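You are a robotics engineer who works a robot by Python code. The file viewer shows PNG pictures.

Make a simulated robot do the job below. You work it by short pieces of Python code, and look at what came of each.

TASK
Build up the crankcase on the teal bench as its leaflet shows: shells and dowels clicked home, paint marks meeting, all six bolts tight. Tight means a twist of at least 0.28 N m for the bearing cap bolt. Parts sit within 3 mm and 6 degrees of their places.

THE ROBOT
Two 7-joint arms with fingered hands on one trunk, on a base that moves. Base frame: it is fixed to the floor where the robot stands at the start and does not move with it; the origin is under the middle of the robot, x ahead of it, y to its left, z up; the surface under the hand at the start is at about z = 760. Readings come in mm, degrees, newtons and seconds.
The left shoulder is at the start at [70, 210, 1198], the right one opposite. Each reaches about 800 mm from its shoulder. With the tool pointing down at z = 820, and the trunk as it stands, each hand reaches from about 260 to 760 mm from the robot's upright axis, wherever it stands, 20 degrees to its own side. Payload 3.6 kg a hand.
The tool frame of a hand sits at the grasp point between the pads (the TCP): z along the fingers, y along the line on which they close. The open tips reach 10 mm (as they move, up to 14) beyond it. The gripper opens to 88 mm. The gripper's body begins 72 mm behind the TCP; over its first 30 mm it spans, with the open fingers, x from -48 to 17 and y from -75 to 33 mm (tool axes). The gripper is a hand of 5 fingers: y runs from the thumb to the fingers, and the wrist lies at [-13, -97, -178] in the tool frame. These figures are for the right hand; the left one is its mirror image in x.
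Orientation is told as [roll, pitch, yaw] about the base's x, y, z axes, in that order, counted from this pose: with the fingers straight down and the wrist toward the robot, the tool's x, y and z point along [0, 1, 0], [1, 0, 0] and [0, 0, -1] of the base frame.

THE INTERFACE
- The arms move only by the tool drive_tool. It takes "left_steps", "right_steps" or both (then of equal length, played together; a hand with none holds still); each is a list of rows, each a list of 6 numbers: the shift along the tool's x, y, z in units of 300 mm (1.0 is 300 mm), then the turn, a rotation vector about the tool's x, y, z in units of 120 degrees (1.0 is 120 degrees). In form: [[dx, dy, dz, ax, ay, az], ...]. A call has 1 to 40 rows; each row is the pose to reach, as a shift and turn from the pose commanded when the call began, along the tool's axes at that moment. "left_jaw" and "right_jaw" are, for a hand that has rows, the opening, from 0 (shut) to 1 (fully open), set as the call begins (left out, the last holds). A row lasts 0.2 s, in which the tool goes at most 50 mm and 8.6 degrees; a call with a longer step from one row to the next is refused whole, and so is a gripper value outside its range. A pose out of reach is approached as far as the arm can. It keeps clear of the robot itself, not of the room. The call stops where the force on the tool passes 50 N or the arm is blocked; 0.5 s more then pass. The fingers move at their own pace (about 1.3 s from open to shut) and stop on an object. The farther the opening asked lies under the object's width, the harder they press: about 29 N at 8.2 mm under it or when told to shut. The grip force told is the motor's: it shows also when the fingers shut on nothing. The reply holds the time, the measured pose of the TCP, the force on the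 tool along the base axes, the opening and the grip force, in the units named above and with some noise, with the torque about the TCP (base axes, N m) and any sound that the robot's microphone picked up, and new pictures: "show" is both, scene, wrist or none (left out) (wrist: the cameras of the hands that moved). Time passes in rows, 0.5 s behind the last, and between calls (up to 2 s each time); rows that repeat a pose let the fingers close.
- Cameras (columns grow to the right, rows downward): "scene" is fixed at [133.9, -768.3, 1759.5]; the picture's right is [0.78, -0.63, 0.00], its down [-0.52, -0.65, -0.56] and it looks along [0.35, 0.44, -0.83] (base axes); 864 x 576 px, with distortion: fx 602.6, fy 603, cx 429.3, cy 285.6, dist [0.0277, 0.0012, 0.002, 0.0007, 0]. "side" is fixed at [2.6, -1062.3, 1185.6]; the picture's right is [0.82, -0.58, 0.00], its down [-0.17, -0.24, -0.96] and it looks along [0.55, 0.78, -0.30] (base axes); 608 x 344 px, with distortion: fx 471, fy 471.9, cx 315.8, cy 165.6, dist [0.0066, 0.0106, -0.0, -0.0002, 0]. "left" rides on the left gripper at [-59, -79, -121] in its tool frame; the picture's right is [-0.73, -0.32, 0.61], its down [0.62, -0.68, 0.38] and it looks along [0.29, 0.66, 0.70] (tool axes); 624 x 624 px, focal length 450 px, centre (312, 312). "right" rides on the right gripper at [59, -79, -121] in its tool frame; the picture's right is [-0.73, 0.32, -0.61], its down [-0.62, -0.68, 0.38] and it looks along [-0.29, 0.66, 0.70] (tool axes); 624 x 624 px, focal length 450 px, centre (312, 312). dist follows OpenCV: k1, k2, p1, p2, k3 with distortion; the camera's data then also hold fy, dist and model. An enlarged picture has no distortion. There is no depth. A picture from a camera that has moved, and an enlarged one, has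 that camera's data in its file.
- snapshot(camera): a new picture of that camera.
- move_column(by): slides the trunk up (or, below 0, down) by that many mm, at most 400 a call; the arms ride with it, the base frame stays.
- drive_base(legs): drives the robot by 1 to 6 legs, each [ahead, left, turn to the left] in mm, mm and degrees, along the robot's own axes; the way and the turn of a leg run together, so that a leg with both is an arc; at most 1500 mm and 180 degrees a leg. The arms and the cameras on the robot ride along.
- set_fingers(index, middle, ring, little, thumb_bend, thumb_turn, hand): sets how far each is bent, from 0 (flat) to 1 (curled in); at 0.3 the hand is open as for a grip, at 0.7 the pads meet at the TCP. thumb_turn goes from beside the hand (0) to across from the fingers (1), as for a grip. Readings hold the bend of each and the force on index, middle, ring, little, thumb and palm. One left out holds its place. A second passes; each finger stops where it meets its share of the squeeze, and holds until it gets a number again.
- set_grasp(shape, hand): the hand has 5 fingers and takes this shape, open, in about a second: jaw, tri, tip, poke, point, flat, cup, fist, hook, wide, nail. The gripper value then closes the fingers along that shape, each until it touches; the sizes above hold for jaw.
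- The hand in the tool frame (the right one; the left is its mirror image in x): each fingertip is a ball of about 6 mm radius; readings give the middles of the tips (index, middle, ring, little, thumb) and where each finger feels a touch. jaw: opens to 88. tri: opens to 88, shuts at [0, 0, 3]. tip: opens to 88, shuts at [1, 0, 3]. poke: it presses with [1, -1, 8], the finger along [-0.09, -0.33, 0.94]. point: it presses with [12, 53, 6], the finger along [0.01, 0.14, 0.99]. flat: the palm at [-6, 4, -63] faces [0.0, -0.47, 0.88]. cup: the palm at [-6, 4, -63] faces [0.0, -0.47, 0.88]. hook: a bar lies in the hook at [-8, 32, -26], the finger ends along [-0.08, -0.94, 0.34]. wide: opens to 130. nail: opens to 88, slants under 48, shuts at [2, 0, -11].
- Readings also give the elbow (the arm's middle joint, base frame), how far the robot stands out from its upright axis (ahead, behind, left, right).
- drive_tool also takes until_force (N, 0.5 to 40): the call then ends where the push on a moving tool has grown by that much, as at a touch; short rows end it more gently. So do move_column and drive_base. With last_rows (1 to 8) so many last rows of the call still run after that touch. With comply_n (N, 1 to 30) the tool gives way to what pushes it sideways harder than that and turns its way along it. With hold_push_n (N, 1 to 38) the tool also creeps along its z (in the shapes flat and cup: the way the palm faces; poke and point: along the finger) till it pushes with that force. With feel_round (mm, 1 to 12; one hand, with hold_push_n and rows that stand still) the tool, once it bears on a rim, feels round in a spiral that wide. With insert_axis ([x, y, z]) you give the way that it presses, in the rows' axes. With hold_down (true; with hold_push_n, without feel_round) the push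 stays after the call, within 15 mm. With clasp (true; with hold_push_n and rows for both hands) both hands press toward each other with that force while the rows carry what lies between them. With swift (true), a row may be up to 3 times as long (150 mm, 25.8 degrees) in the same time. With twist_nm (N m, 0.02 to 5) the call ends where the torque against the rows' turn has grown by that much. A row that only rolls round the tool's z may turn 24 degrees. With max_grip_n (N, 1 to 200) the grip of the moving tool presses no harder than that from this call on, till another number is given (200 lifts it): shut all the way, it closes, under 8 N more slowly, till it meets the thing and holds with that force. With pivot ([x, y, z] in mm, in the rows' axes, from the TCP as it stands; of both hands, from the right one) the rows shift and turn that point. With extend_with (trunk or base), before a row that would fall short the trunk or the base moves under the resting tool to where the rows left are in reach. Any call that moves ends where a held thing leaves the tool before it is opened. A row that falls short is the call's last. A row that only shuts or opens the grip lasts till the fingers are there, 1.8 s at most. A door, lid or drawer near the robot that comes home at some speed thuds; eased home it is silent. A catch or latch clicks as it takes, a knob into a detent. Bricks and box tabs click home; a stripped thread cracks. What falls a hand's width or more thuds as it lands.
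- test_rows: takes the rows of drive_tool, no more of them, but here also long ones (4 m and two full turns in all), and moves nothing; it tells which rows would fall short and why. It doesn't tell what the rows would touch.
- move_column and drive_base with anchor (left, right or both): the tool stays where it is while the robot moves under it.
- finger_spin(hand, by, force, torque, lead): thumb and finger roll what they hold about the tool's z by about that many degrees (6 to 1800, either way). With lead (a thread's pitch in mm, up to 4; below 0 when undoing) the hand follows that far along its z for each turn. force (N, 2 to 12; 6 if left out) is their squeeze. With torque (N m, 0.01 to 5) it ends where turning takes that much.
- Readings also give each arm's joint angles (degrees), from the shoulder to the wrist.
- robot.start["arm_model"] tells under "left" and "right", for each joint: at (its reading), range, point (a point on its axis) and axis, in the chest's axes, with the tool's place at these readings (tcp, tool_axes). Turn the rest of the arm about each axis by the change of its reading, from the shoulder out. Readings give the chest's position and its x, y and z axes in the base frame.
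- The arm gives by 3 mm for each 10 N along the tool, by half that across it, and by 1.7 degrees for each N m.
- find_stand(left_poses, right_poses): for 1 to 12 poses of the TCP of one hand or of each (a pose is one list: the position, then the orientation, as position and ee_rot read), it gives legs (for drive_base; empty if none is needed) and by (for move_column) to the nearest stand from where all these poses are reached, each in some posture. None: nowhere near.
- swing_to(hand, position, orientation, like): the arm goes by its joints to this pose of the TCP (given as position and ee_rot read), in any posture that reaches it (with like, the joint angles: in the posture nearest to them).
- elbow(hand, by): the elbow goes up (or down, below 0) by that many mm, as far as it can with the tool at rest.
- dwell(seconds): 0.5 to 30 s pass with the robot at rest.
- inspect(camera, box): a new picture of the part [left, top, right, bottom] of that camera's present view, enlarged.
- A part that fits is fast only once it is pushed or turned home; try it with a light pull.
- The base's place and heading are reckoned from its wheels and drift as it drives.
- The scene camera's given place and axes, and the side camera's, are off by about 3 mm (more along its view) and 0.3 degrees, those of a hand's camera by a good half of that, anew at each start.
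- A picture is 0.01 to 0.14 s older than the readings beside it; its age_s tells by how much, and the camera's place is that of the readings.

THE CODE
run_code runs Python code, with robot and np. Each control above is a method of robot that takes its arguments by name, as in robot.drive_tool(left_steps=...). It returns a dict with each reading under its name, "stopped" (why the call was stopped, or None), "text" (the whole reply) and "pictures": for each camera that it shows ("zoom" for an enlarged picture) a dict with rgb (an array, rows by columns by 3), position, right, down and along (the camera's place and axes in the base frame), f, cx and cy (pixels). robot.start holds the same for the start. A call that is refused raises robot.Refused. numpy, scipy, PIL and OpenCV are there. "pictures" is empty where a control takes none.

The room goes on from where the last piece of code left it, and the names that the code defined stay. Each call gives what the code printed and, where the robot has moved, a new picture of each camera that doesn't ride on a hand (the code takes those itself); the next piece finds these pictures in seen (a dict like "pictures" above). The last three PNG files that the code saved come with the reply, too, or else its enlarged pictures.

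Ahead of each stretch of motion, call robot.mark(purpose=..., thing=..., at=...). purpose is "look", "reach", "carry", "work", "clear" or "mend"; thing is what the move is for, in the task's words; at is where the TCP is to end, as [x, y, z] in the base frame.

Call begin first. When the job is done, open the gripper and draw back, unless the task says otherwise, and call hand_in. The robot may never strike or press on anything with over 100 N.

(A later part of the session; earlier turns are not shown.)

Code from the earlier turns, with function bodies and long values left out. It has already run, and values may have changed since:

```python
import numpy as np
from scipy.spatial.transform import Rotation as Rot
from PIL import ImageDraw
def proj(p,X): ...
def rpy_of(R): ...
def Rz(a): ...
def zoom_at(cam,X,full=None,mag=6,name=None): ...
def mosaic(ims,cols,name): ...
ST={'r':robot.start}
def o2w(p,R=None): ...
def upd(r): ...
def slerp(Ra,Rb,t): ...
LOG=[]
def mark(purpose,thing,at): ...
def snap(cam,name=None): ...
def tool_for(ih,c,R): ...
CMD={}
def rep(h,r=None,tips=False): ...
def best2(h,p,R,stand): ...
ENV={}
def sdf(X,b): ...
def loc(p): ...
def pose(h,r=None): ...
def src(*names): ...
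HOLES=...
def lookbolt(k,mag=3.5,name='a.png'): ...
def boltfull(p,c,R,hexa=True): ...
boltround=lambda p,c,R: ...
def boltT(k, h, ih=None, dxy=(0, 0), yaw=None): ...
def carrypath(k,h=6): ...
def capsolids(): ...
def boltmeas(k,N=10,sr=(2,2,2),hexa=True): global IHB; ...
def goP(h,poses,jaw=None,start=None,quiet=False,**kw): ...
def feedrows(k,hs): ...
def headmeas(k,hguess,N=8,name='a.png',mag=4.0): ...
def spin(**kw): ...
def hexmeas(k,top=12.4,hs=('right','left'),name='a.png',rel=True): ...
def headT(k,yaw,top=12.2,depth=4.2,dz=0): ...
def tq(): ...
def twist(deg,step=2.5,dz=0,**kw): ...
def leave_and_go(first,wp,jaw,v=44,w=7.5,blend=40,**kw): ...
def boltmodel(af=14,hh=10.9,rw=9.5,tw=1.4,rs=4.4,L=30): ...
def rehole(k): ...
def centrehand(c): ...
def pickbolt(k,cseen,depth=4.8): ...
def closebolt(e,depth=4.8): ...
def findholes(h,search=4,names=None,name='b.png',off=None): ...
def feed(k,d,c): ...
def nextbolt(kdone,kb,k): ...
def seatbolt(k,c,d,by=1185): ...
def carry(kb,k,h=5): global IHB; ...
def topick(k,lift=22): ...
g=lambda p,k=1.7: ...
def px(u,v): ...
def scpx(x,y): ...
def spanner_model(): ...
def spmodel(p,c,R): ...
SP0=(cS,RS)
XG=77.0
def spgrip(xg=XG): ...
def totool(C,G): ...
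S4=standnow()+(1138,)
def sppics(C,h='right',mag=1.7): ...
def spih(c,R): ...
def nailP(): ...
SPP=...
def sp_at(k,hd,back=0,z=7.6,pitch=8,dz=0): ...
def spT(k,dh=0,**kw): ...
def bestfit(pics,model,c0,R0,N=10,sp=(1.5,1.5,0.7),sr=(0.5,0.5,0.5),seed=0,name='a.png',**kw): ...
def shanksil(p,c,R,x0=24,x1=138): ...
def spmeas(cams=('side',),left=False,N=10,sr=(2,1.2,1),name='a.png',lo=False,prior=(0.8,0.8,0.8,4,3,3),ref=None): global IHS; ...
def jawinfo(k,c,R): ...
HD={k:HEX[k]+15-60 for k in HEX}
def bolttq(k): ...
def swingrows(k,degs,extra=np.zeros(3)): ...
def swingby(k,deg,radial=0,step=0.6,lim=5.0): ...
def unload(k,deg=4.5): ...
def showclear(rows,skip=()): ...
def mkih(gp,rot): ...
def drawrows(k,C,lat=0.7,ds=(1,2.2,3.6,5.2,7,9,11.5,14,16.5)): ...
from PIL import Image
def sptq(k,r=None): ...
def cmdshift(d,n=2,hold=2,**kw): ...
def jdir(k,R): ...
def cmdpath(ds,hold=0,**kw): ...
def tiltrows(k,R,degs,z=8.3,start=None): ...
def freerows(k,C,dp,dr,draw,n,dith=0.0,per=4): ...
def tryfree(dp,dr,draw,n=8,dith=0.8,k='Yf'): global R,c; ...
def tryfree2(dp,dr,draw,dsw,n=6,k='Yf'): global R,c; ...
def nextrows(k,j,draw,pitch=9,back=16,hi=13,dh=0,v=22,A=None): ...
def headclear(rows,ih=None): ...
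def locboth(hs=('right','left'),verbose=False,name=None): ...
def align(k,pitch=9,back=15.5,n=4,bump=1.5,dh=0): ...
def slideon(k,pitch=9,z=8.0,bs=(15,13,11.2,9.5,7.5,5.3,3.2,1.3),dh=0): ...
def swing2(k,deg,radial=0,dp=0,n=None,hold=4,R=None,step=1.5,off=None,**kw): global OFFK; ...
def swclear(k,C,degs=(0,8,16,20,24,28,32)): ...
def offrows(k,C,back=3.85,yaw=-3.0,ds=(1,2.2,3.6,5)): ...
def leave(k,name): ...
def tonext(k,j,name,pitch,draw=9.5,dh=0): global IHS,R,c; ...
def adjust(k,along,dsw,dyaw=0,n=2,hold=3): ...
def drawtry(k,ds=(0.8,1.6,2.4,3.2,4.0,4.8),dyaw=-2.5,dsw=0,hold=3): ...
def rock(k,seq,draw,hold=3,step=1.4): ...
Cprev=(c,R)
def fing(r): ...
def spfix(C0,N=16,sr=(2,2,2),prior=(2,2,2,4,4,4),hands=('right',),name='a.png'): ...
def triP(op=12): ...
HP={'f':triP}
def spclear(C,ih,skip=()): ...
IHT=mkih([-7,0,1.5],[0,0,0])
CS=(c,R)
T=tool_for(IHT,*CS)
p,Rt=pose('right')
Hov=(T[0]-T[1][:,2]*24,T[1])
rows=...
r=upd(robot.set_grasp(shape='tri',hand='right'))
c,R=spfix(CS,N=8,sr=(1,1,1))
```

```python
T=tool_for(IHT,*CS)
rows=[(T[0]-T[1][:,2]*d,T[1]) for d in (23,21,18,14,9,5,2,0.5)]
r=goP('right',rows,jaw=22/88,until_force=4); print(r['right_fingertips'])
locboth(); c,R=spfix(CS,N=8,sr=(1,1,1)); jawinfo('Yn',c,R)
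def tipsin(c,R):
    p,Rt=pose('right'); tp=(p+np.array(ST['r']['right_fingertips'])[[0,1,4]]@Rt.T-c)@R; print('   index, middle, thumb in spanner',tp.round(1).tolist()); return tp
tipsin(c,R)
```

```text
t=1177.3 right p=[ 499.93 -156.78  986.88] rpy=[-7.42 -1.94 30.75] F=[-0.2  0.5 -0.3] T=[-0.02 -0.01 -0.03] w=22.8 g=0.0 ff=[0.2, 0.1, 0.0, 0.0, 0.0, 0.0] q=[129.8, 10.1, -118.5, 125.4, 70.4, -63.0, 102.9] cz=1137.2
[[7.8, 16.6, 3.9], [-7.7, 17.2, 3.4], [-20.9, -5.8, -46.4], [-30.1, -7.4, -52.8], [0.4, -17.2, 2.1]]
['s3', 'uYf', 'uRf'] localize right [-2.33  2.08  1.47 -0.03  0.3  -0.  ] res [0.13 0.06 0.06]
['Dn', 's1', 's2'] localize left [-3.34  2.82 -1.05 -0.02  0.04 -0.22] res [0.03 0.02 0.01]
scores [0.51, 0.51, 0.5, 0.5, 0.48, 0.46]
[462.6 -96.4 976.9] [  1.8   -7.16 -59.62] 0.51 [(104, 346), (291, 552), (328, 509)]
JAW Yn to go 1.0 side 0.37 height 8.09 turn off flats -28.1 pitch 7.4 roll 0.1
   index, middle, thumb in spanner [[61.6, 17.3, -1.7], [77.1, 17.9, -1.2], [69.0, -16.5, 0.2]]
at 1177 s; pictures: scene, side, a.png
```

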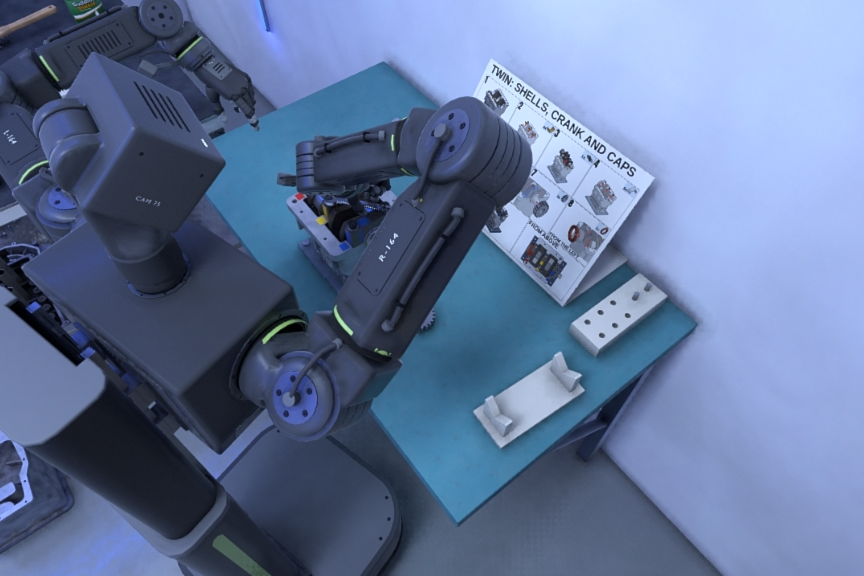

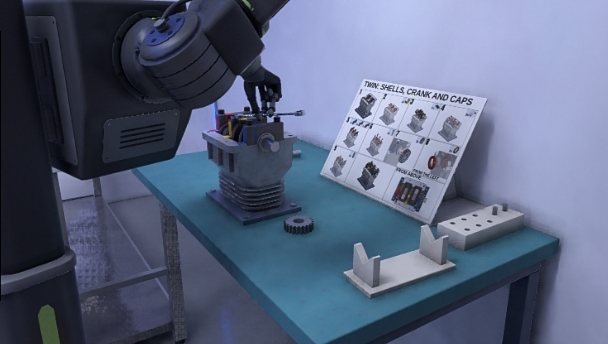

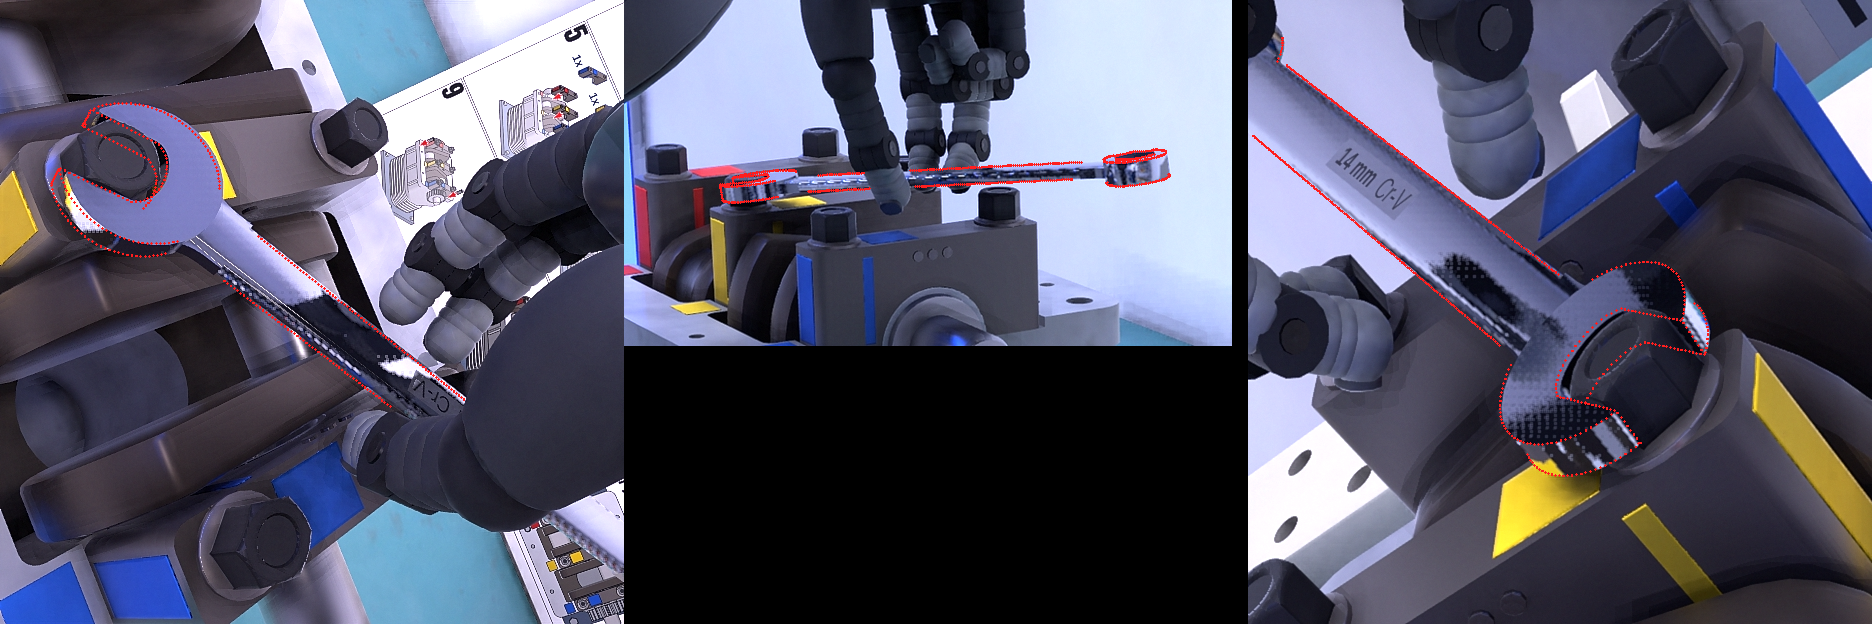

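```python
seenl=set()
for t in LOG:
    d={l.split(':')[0]:l.split(':',1)[1] for l in t.split('\n') if ':' in l}
    for h in('right','left'):
        if d.get(h+'_shape','').strip() in('tri','jaw') and float(d[h+'_gripper_width'])<26:
            key=(h,round(float(d[h+'_gripper_width'])),round(float(d[h+'_finger_force'])/2))
            if key in seenl: continue
            seenl.add(key); tp=eval(d[h+'_fingertips']); print(h,d[h+'_shape'],d[h+'_gripper_width'],d[h+'_finger_force'],tp[0],tp[1],tp[4],d.get(h+'_touch','')[:90])
p,Rt=pose('right'); W=p+np.array(ST['r']['right_fingertips'])[[0,1,4]]@Rt.T
fl=snap('left'); pl=loc(zoom_at('left',W.mean(0),fl,5)); ps=zoom_at('side',W.mean(0),None,6)
ims=[]
for q in(pl,ps):
    im=Image.fromarray(q['rgb']).convert('RGB'); dr=ImageDraw.Draw(im)
    for w in W:
        u,v=proj(q,w)[0]; rr=6*q['f']/((w-q['position'])@q['along']); dr.ellipse([u-rr,v-rr,u+rr,v+rr],outline=(255,0,0))
    ims.append(im)
mosaic(ims,2,'a.png')
```

```text
right  jaw  6.1  0.0 [5.2, 10.1, 2.4] [-10.3, 8.9, 2.6] [0.1, -7.0, 2.4] 
right  jaw  4.6  29.1 [5.0, 8.3, 3.7] [-8.5, -0.2, 1.2] [1.3, -6.1, 0.1]  [[5.7, 14.6, -9.4], [-7.7, 11.8, -11.8], -, -, [1.3, -7.8, -9.3]]
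right  jaw  4.6  29.0 [5.7, 5.3, 1.9] [-9.1, 0.4, 2.5] [0.0, -6.3, -0.3]  [[5.7, 12.9, -10.1], [-7.9, 12.6, -12.5], -, -, [1.4, -9.1, -9.9]]
right  jaw  4.1  28.8 [5.7, 5.3, 1.9] [-9.1, 0.4, 2.5] [0.0, -6.3, -0.3]  [[5.9, 13.3, -10.4], [-7.9, 11.7, -12.6], -, -, [0.3, -8.4, -10.2]]
right  tri  10.5  24.6 [8.3, 11.0, 3.9] [-6.7, 11.9, 2.7] [-1.0, -13.6, 2.4]  [[8.8, 8.3, 4.0], [-7.0, 9.8, 3.2], -, -, [0.0, -10.7, 1.9]]
right  tri  12.6  11.7 [6.0, 9.1, 3.5] [-6.3, 11.1, 3.0] [-0.4, -16.5, 2.8]  [[5.9, 7.6, 2.7], [-7.9, 7.5, 3.1], -, -, [-0.9, -13.2, 2.7]]
right  tri  13.6  14.2 [8.5, 11.8, 2.8] [-7.1, 12.6, 3.4] [0.4, -15.6, 1.9]  [[6.8, 7.5, 3.6], [-7.3, 8.5, 3.4], -, -, [0.2, -11.5, 2.1]]
right  tri  13.1  13.9 [7.9, 10.7, 4.3] [-6.7, 11.0, 2.1] [0.1, -15.7, 2.0]  [[8.0, 8.0, 2.6], [-7.6, 8.1, 2.2], -, -, [0.5, -12.3, 1.7]]
right  tri  17.3  15.3 [7.4, 11.5, 3.3] [-7.7, 12.4, 3.0] [0.5, -15.7, 2.6]  [[6.9, 8.5, 2.9], [-8.8, 10.0, 2.6], -, -, [-0.1, -12.3, 2.0]]
right  tri  16.9  13.8 [6.9, 11.9, 2.4] [-7.6, 13.2, 3.1] [0.3, -14.8, 1.6]  [[6.1, 9.6, 2.5], [-7.6, 8.8, 3.0], -, -, [0.6, -11.1, 1.1]]
right  tri  16.1  14.2 [6.9, 11.9, 2.4] [-7.1, 12.7, 2.4] [-1.1, -15.5, 1.2]  [[5.3, 9.5, 2.1], [-7.0, 9.0, 1.8], -, -, [-1.3, -12.6, 0.3]]
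right  tri  11.4  13.7 [7.0, 11.5, 4.5] [-6.8, 12.0, 4.2] [-1.7, -15.4, 2.8]  [[7.3, 8.7, 3.1], [-6.1, 7.7, 3.0], -, -, [-1.0, -12.5, 2.3]]
right  tri  11.8  13.6 [8.6, 11.9, 3.9] [-9.1, 11.9, 3.2] [-0.7, -16.3, 3.2]  [[8.0, 9.0, 2.1], [-8.0, 7.4, 2.8], -, -, [0.1, -12.5, 2.0]]
right  tri  22.8  0.0 [7.8, 16.6, 3.9] [-7.7, 17.2, 3.4] [0.4, -17.2, 2.1]
at 1177 s; pictures: a.png
```

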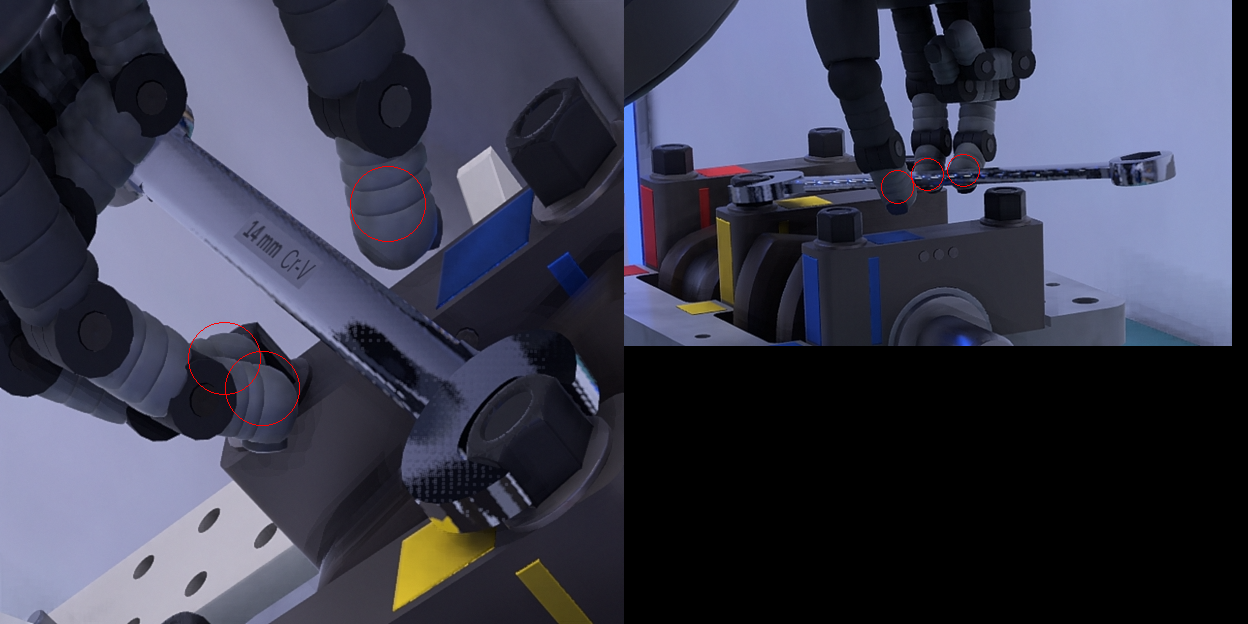

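```python
j,u,tn=jdir('Yn',R); OFFK=(o2w(*CMD['right'])[0]-pose('right')[0])*[1,1,0]
r=cmdpath([tn*a+[0,0,0.4] for a in (0.3,0.6,0.9,1.0)],hold=4,right_jaw=0.0,max_grip_n=12); rep('right'); sptq('Yn'); print(r['right_fingertips'],r.get('right_touch'))
locboth(); c,R=spfix(CS,N=8,sr=(1,1,1)); jawinfo('Yn',c,R); tipsin(c,R); IHS=spih(c,R)
```

```text
t=1180.1 right p=[ 499.99 -157.29  988.17] rpy=[-7.39 -1.91 30.73] F=[0.  0.  0.3] T=[-0.04 -0.03  0.01] w=0.0 g=11.4 ff=[0.0, 0.1, 0.0, 0.0, 0.0, 0.0] q=[129.8, 10.2, -118.5, 125.4, 70.5, -63.0, 102.7] cz=1137.2
    mean pull 0.21 tang 0.14 Fz 0.19 TWIST 0.011 + 0.01 T [-0.04 -0.03  0.01] ff 0.0 0.0
[[7.2, 1.6, 3.0], [-8.2, -0.1, 2.6], [-20.6, -4.7, -54.0], [-31.7, -4.8, -59.1], [-0.2, -1.7, 1.0]] None
['s3', 's4', 'uYf', 'uRf'] localize right [-1.96  2.68 -0.04 -0.05  0.25  0.  ] res [0.1  0.02 0.07 0.04]
['Dn', 's1', 's2'] localize left [-3.34  3.02 -1.05 -0.03  0.04 -0.23] res [0.02 0.01 0.01]
scores [0.28, 0.28, 0.27, 0.25, 0.25, 0.25]
[463.  -97.1 977.7] [  1.61  -5.96 -59.68] 0.3 [(115, 299), (114, 538), (143, 388)]
JAW Yn to go 1.8 side 0.24 height 9.03 turn off flats -28.2 pitch 6.2 roll -0.0
   index, middle, thumb in spanner [[61.7, 2.2, 0.6], [77.1, 0.6, 1.3], [69.0, -1.1, 2.8]]
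in hand: grip point [-8.1 -0.7  3.9] rot [-0.1  1.2 -0.1] tips in spanner [[61.7, 2.2, 0.6], [69.0, -1.1, 2.8]]
at 1180 s; pictures: scene, side, a.png
```

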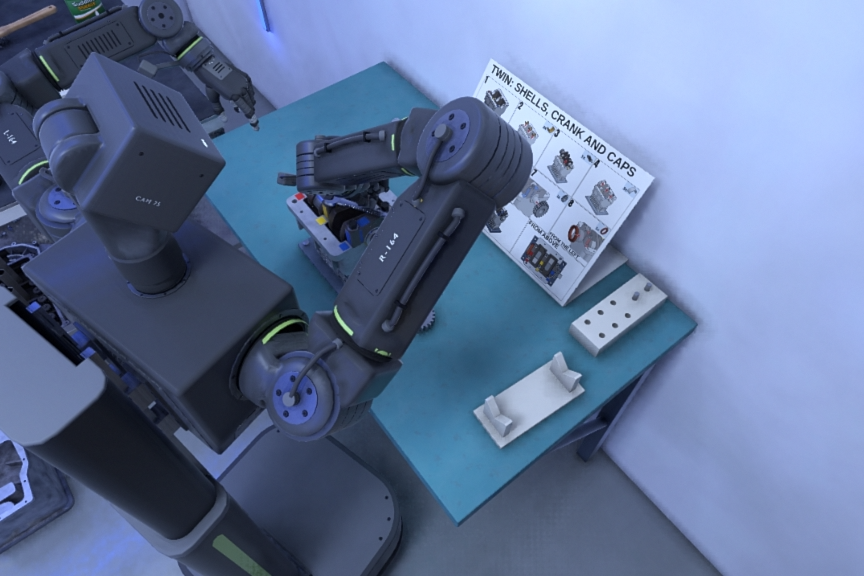

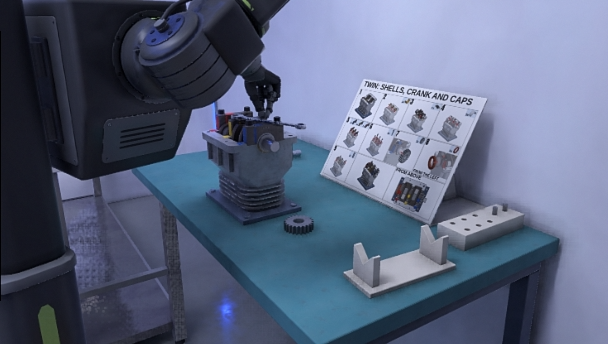

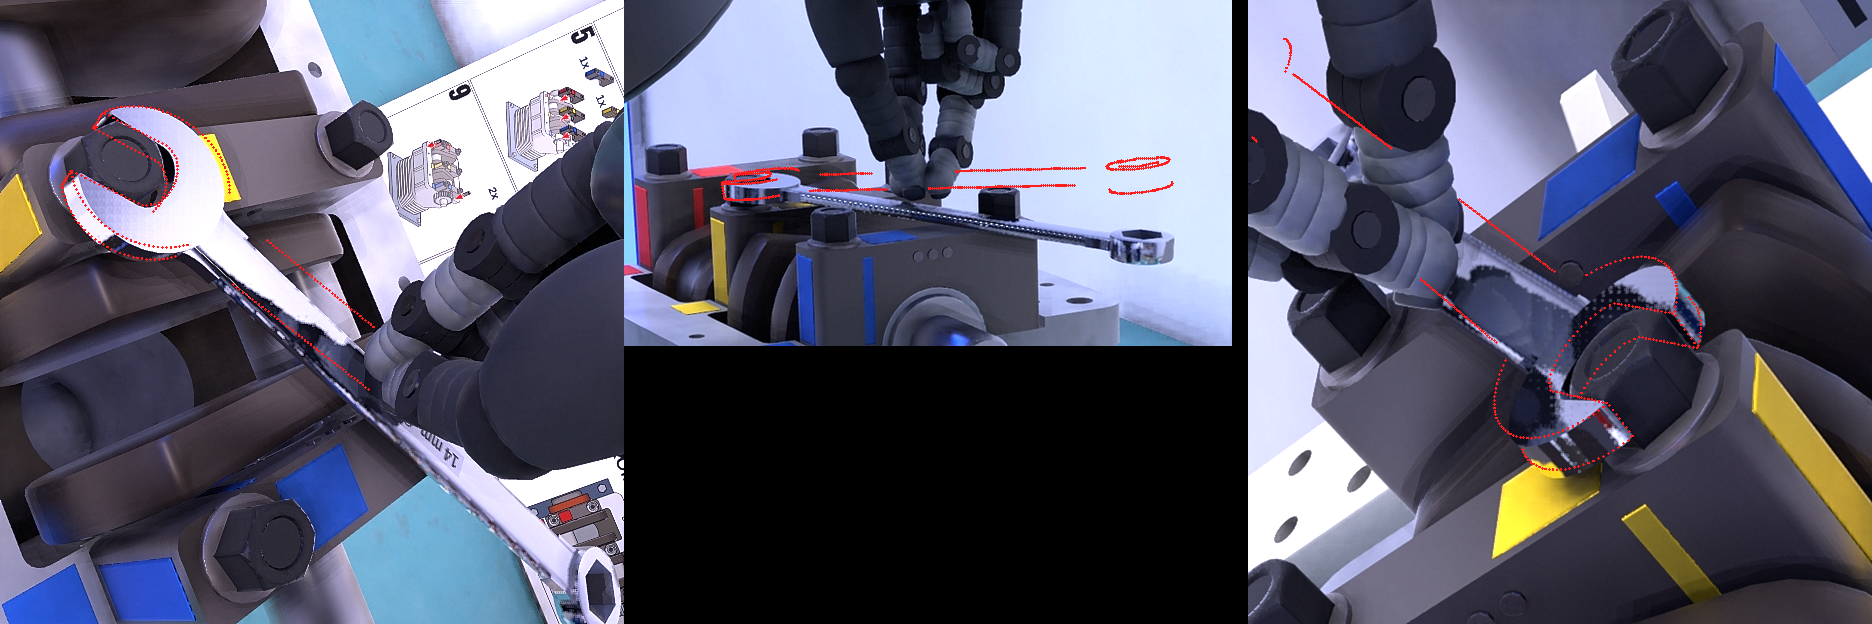

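```python
j,u,tn=jdir('Yn',CS[1]); Q=Rot.from_rotvec(np.radians(-11)*np.cross([0,0,1],j)).as_matrix(); Xp=HOLES['Yn']+[0,0,8]
Cg=(Xp+Q@(CS[0]-Xp),Q@CS[1])
c,R=spfix(Cg,N=24,sr=(1.5,1.5,1.5)); jawinfo('Yn',c,R); CS=(c,R); tipsin(c,R)
```

```text
scores [0.55, 0.54, 0.53, 0.47, 0.46, 0.46]
[462.9 -96.7 976.4] [ -1.03   2.7  -59.47] 0.57 [(210, 358), (355, 614), (242, 443)]
JAW Yn to go 1.4 side 0.41 height 8.4 turn off flats -28.1 pitch -2.9 roll 0.3
   index, middle, thumb in spanner [[61.2, 1.7, 11.3], [76.3, -0.1, 14.3], [68.2, -1.7, 14.4]]
at 1180 s; pictures: a.png
```

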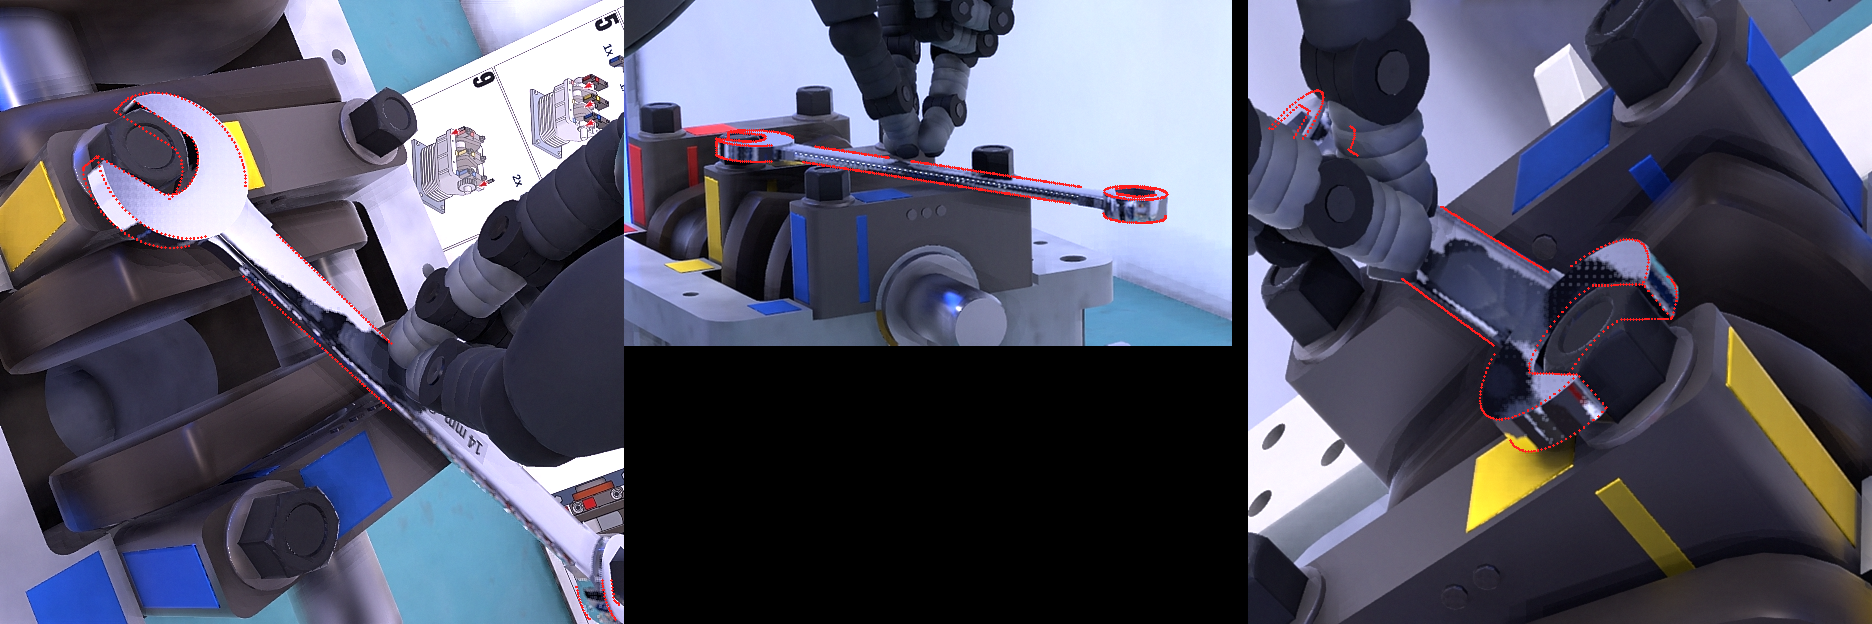

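```python
HP['f']=nailP
IHG=mkih([-3,-0.5,-7.0],[0,0,0]); T=tool_for(IHG,*CS); print(T[0],rpy_of(T[1]),spclear(CS,IHG,('hYn',)),spclear(CS,IHG,('hYn','capB','crankin')),best2('right',*T,S4)[:2])
p,Rt=pose('right'); Hov=(T[0]-T[1][:,2]*33,T[1])
mark('mend','spanner: grip anew with the nails',tuple(T[0]))
rows=[(p+(Hov[0]-p)*s,slerp(Rt,Hov[1],a)) for s,a in ((0.35,0.15),(0.7,0.5),(0.92,0.85),(1,1))]
r=goP('right',rows,jaw=0.2)
r=upd(robot.set_grasp(shape='nail',hand='right')); print(r['right_fingertips'],r['right_gripper_width'],r['right_finger forces'])
locboth(); c,R=spfix(CS,N=12,sr=(1,1,1)); jawinfo('Yn',c,R)
```

```text
[ 500.6  -159.91  965.9 ] [ 2.7   1.03 30.57] ((0.2, 'capB'), (0.6, 'hBf')) ((3.9, 'hBf'), (0.6, 'hBf')) (np.float64(17.235966112540268), array([ 116.87,   20.94, -113.8 ,  126.76,   63.37,  -62.93,  100.65]))
t=1181.5 right p=[ 504.56 -161.6   997.5 ] rpy=[ 2.44  0.87 30.68] F=[-0.5 -0.4 -0.2] T=[0.03 0.   0.02] w=19.2 g=0.0 ff=[0.0, 0.0, 0.0, 0.0, 0.0, 0.0] q=[125.3, 20.3, -115.0, 126.1, 71.0, -59.1, 98.6] cz=1137.2
[[1.2, 46.3, 3.0], [-6.4, -2.8, -36.9], [-22.0, -5.8, -46.0], [-30.3, -6.8, -52.6], [0.1, -48.7, 0.7]] 78.8 [0.0, 0.0, 0.0, 0.1, 0.0, 0.0]
['s3', 's4', 'uYf', 'uBf', 'uRf'] localize right [-2.39  2.13  0.97 -0.04  0.19 -0.15] res [0.05 0.1  0.05 0.05 0.06]
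['Dn', 's1', 's2'] localize left [-3.33  2.91 -1.06 -0.02  0.04 -0.22] res [0.03 0.02 0.01]
scores [0.54, 0.53, 0.53, 0.52, 0.52, 0.52]
[462.7 -96.5 976.4] [ -1.31   2.77 -59.35] 0.53 [(181, 401), (360, 619), (365, 676)]
JAW Yn to go 1.2 side 0.41 height 8.46 turn off flats -27.9 pitch -3.0 roll 0.6
at 1195 s; pictures: scene, side, a.png
```

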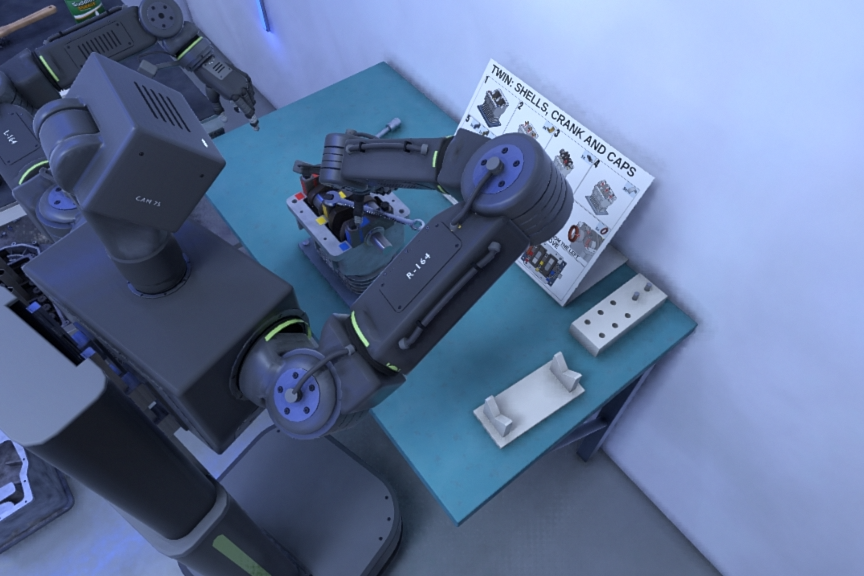

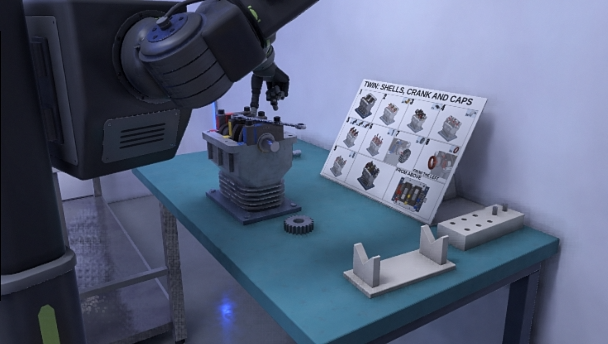

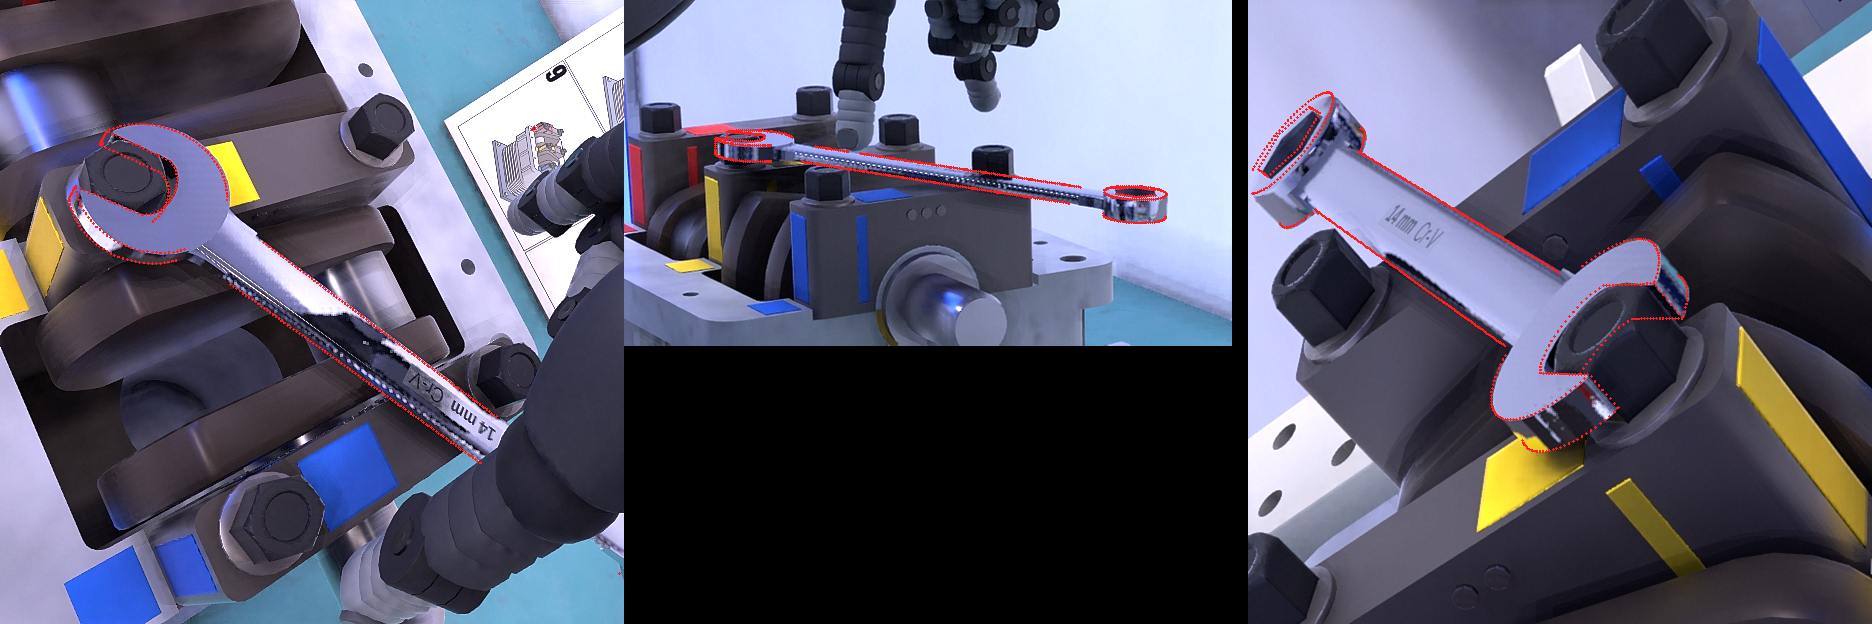

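```python
CS=(c,R); IHG=mkih([1,-0.5,-7.0],[0,0,0]); T=tool_for(IHG,*CS)
rows=[(T[0]-T[1][:,2]*d,T[1]) for d in (32.5,31.5,29,25,19,13,8,5)]
r=goP('right',rows,jaw=18/88,until_force=3); fing(r)
def tipview(name='b.png'):
    p,Rt=pose('right'); W=p+np.array(ST['r']['right_fingertips'])[[0,4]]@Rt.T
    fl=snap('left'); fr=snap('right'); ims=[]
    for q in(loc(zoom_at('left',W.mean(0),fl,5)),zoom_at('side',W.mean(0),None,6),loc(zoom_at('right',W.mean(0),fr,3))):
        im=Image.fromarray(np.clip(q['rgb']*1.5,0,255).astype('uint8')).convert('RGB'); dr=ImageDraw.Draw(im)
        for w in W:
            u,v=proj(q,w)[0]; dr.ellipse([u-2,v-2,u+2,v+2],outline=(255,0,0))
        ims.append(im)
    mosaic(ims,3,name)
locboth(); tipsin(*CS); tipview()
```

```text
t=1199.2 right p=[ 505.18 -164.91  971.17] rpy=[ 2.83  1.05 31.04] F=[-0.2 -0.2  0.1] T=[ 0.01 -0.02  0.01] w=19.4 g=0.1 ff=[0.1, 0.0, 0.0, 0.1, 0.0, 0.0] q=[121.6, 20.5, -117.0, 127.2, 65.0, -58.7, 101.2] cz=1137.2
   tips [2.1, 15.0, -10.9] [2.0, -16.5, -12.0] touch None None []
['s3', 's4', 'uYf', 'uRf'] localize right [-2.63  1.12 -0.62 -0.05  0.24 -0.02] res [0.1  0.02 0.06 0.04]
['Dn', 's1', 's2'] localize left [-3.22  2.99 -1.02 -0.02  0.04 -0.25] res [0.02 0.01 0.01]
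   index, middle, thumb in spanner [[76.4, 14.7, 9.7], [87.0, -3.6, 38.1], [76.7, -16.8, 10.7]]
at 1199 s; pictures: scene, side, b.png
```

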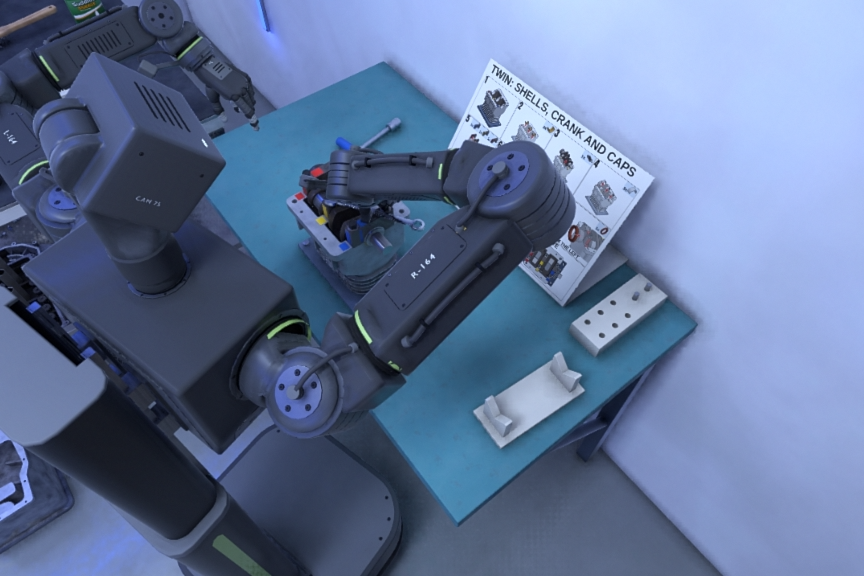

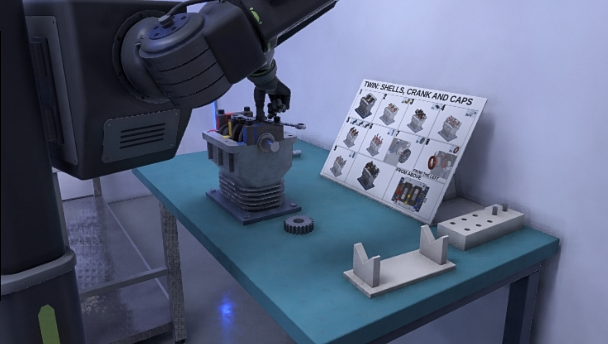

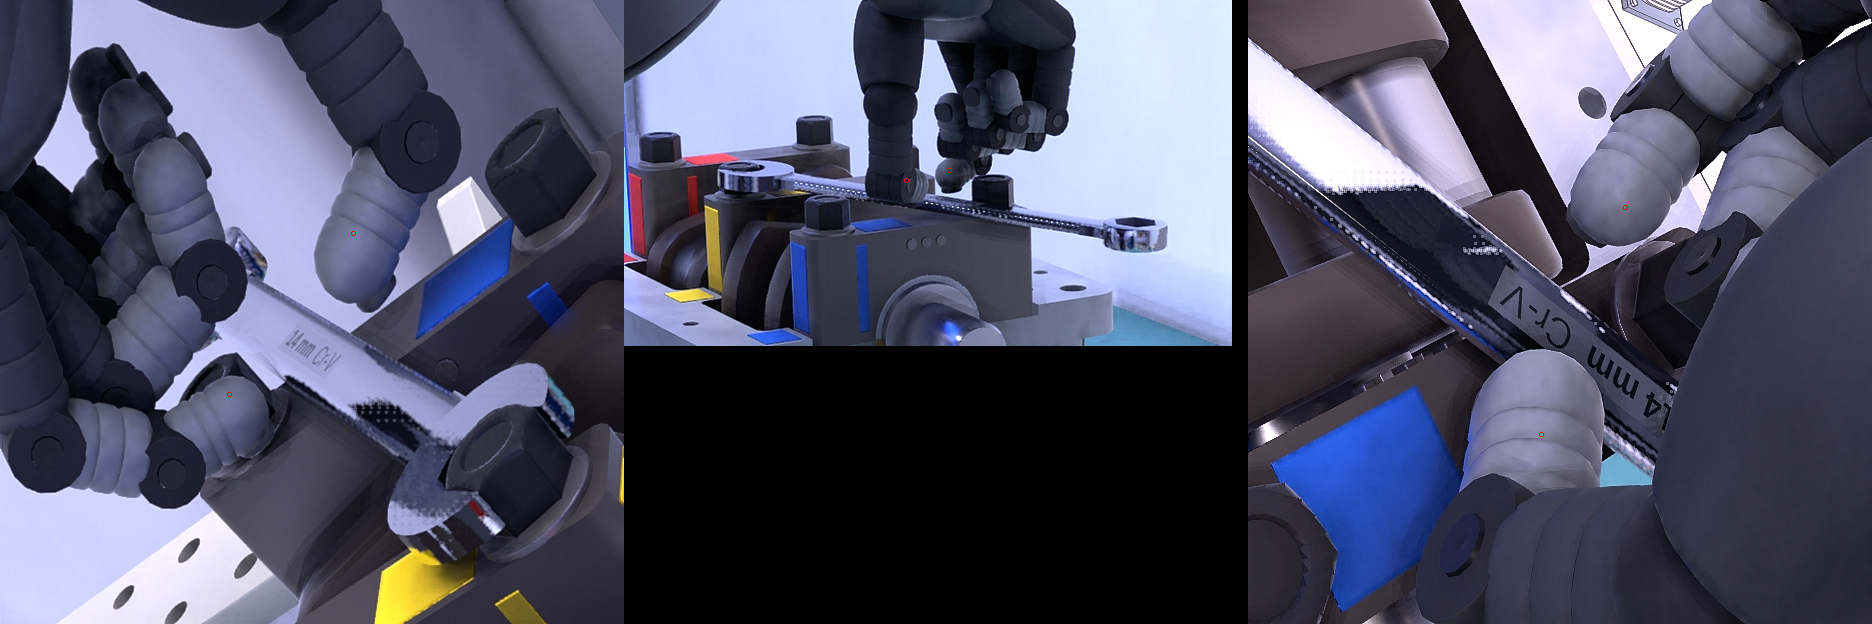

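```python
p,Rt=pose('right'); ny=CS[1][:,1]
rows=[(p-ny*0.4*min(1,d/2)+[0,0,-d],Rt) for d in (1.5,3,4.2,5.2,6.1,6.9,7.7,8.4)]
r=goP('right',rows,until_force=2.2); fing(r); print(r['right_finger forces'])
locboth(); tipsin(*CS); tipview()
```

```text
t=1201.5 right p=[ 504.49 -164.85  965.23] rpy=[ 2.83  1.12 31.06] F=[ 0.7 -0.2  2. ] T=[-0.03  0.02 -0.01] w=19.4 g=0.0 ff=[0.0, 0.1, 0.0, 0.0, 1.4, 0.0] q=[120.6, 20.3, -117.3, 127.2, 63.7, -58.9, 101.9] cz=1137.2
   >> stopped in row 8 (right hand): the force on the tool changed by as much as was asked; the commanded pose now lies on the row's line, as far along as the tool got
   tips [1.5, 16.1, -10.9] [2.0, -16.5, -12.0] touch None [-2.1, -10.4, -4.9] ["stopped in row 8 (right hand): the force on the tool changed by as much as was asked; the commanded pose now lies on the row's line, as far along as the tool got"]
[0.0, 0.1, 0.0, 0.0, 1.4, 0.0]
['s3', 's4', 'uYf', 'uRf'] localize right [-2.59  1.24  0.33 -0.04  0.29  0.02] res [0.11 0.02 0.08 0.04]
['Dn', 's1', 's2'] localize left [-3.26  3.05 -0.93 -0.01  0.04 -0.24] res [0.03 0.03 0.01]
   index, middle, thumb in spanner [[77.2, 15.7, 3.3], [87.1, -3.6, 31.8], [76.8, -16.9, 4.5]]
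at 1201 s; pictures: scene, side, b.png
```

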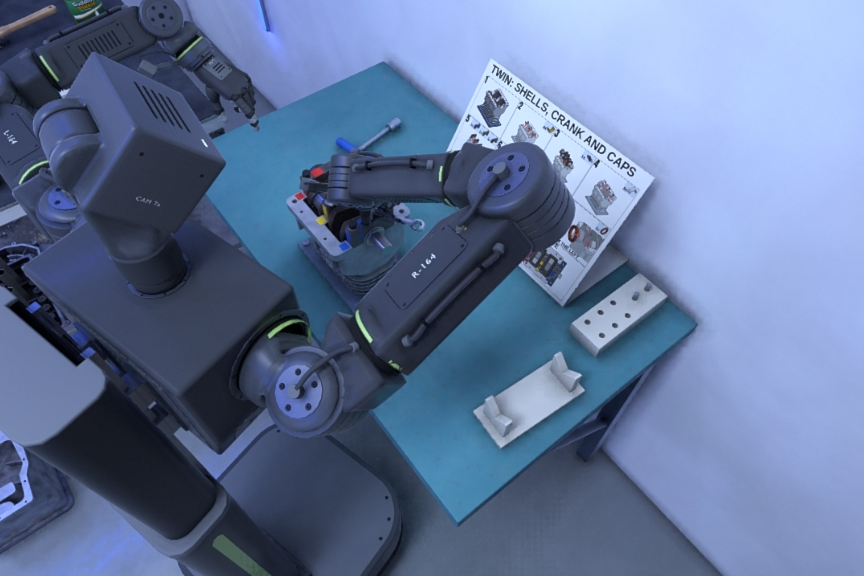

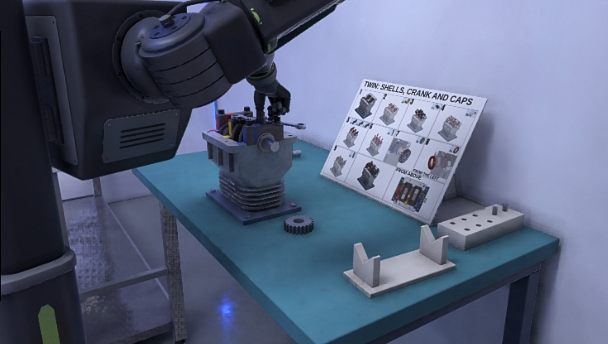

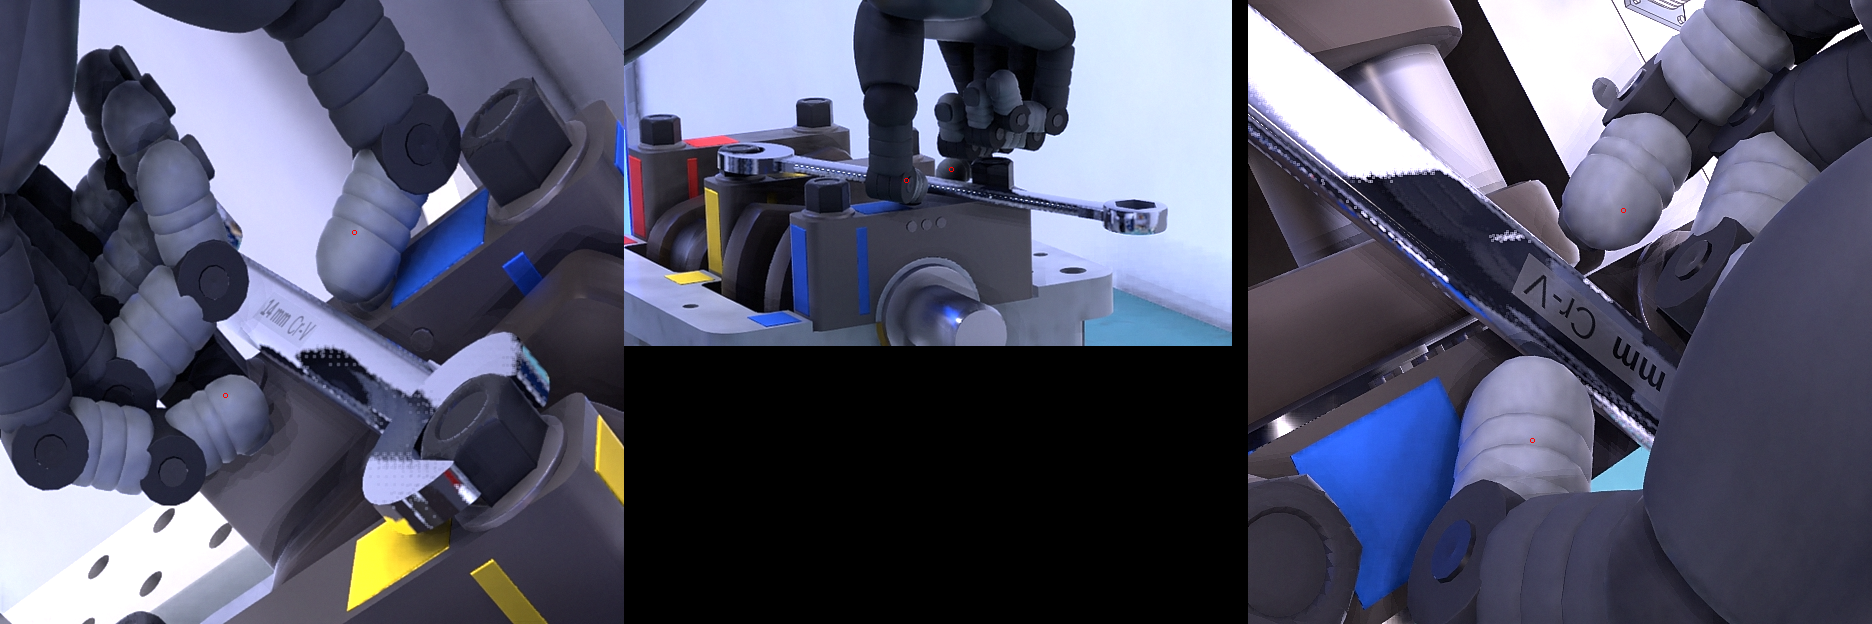

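```python
r=cmdpath([[0,0,-0.3]],hold=3,right_jaw=0.0,max_grip_n=8); rep('right'); sptq('Yn'); fing(r)
locboth(); c,R=spfix(CS,N=16,sr=(2,2,1.5)); jawinfo('Yn',c,R); IHS=spih(c,R); tipview()
```

```text
t=1203.5 right p=[ 504.85 -164.5   964.1 ] rpy=[ 2.87  1.06 31.15] F=[-0.8  1.4  1.2] T=[-0.02 -0.02  0.04] w=10.5 g=8.2 ff=[6.8, 0.2, 0.0, 0.1, 6.9, 0.1] q=[120.4, 20.2, -117.4, 127.2, 63.4, -58.9, 102.1] cz=1137.2
    mean pull 2.27 tang 0.32 Fz 1.75 TWIST 0.027 + 0.04 T [-0.02 -0.02  0.04] ff 6.8 6.9
   tips [3.3, 10.5, -11.7] [2.1, -12.0, -12.9] touch [0.3, 4.7, -7.6] [2.2, -6.9, -10.8] []
['s3', 'uYf', 'uRf'] localize right [-3.39  1.85  0.47 -0.09  0.28  0.01] res [0.13 0.08 0.04]
['Dn', 's1', 's2'] localize left [-3.39  3.06 -0.93 -0.02  0.04 -0.22] res [0.03 0.03 0.01]
scores [0.53, 0.53, 0.53, 0.48, 0.45, 0.45]
[463.  -96.5 976.2] [ -1.07   3.22 -58.25] 0.55 [(244, 369), (313, 581), (216, 446)]
JAW Yn to go 1.3 side 0.47 height 8.22 turn off flats -26.8 pitch -3.4 roll 0.2
in hand: grip point [ 0.8  1.7 -7.6] rot [0.3 0.3 0.7] tips in spanner [[74.6, 8.8, 4.1], [75.5, -13.7, 5.4]]
at 1204 s; pictures: scene, side, a.png, b.png
```

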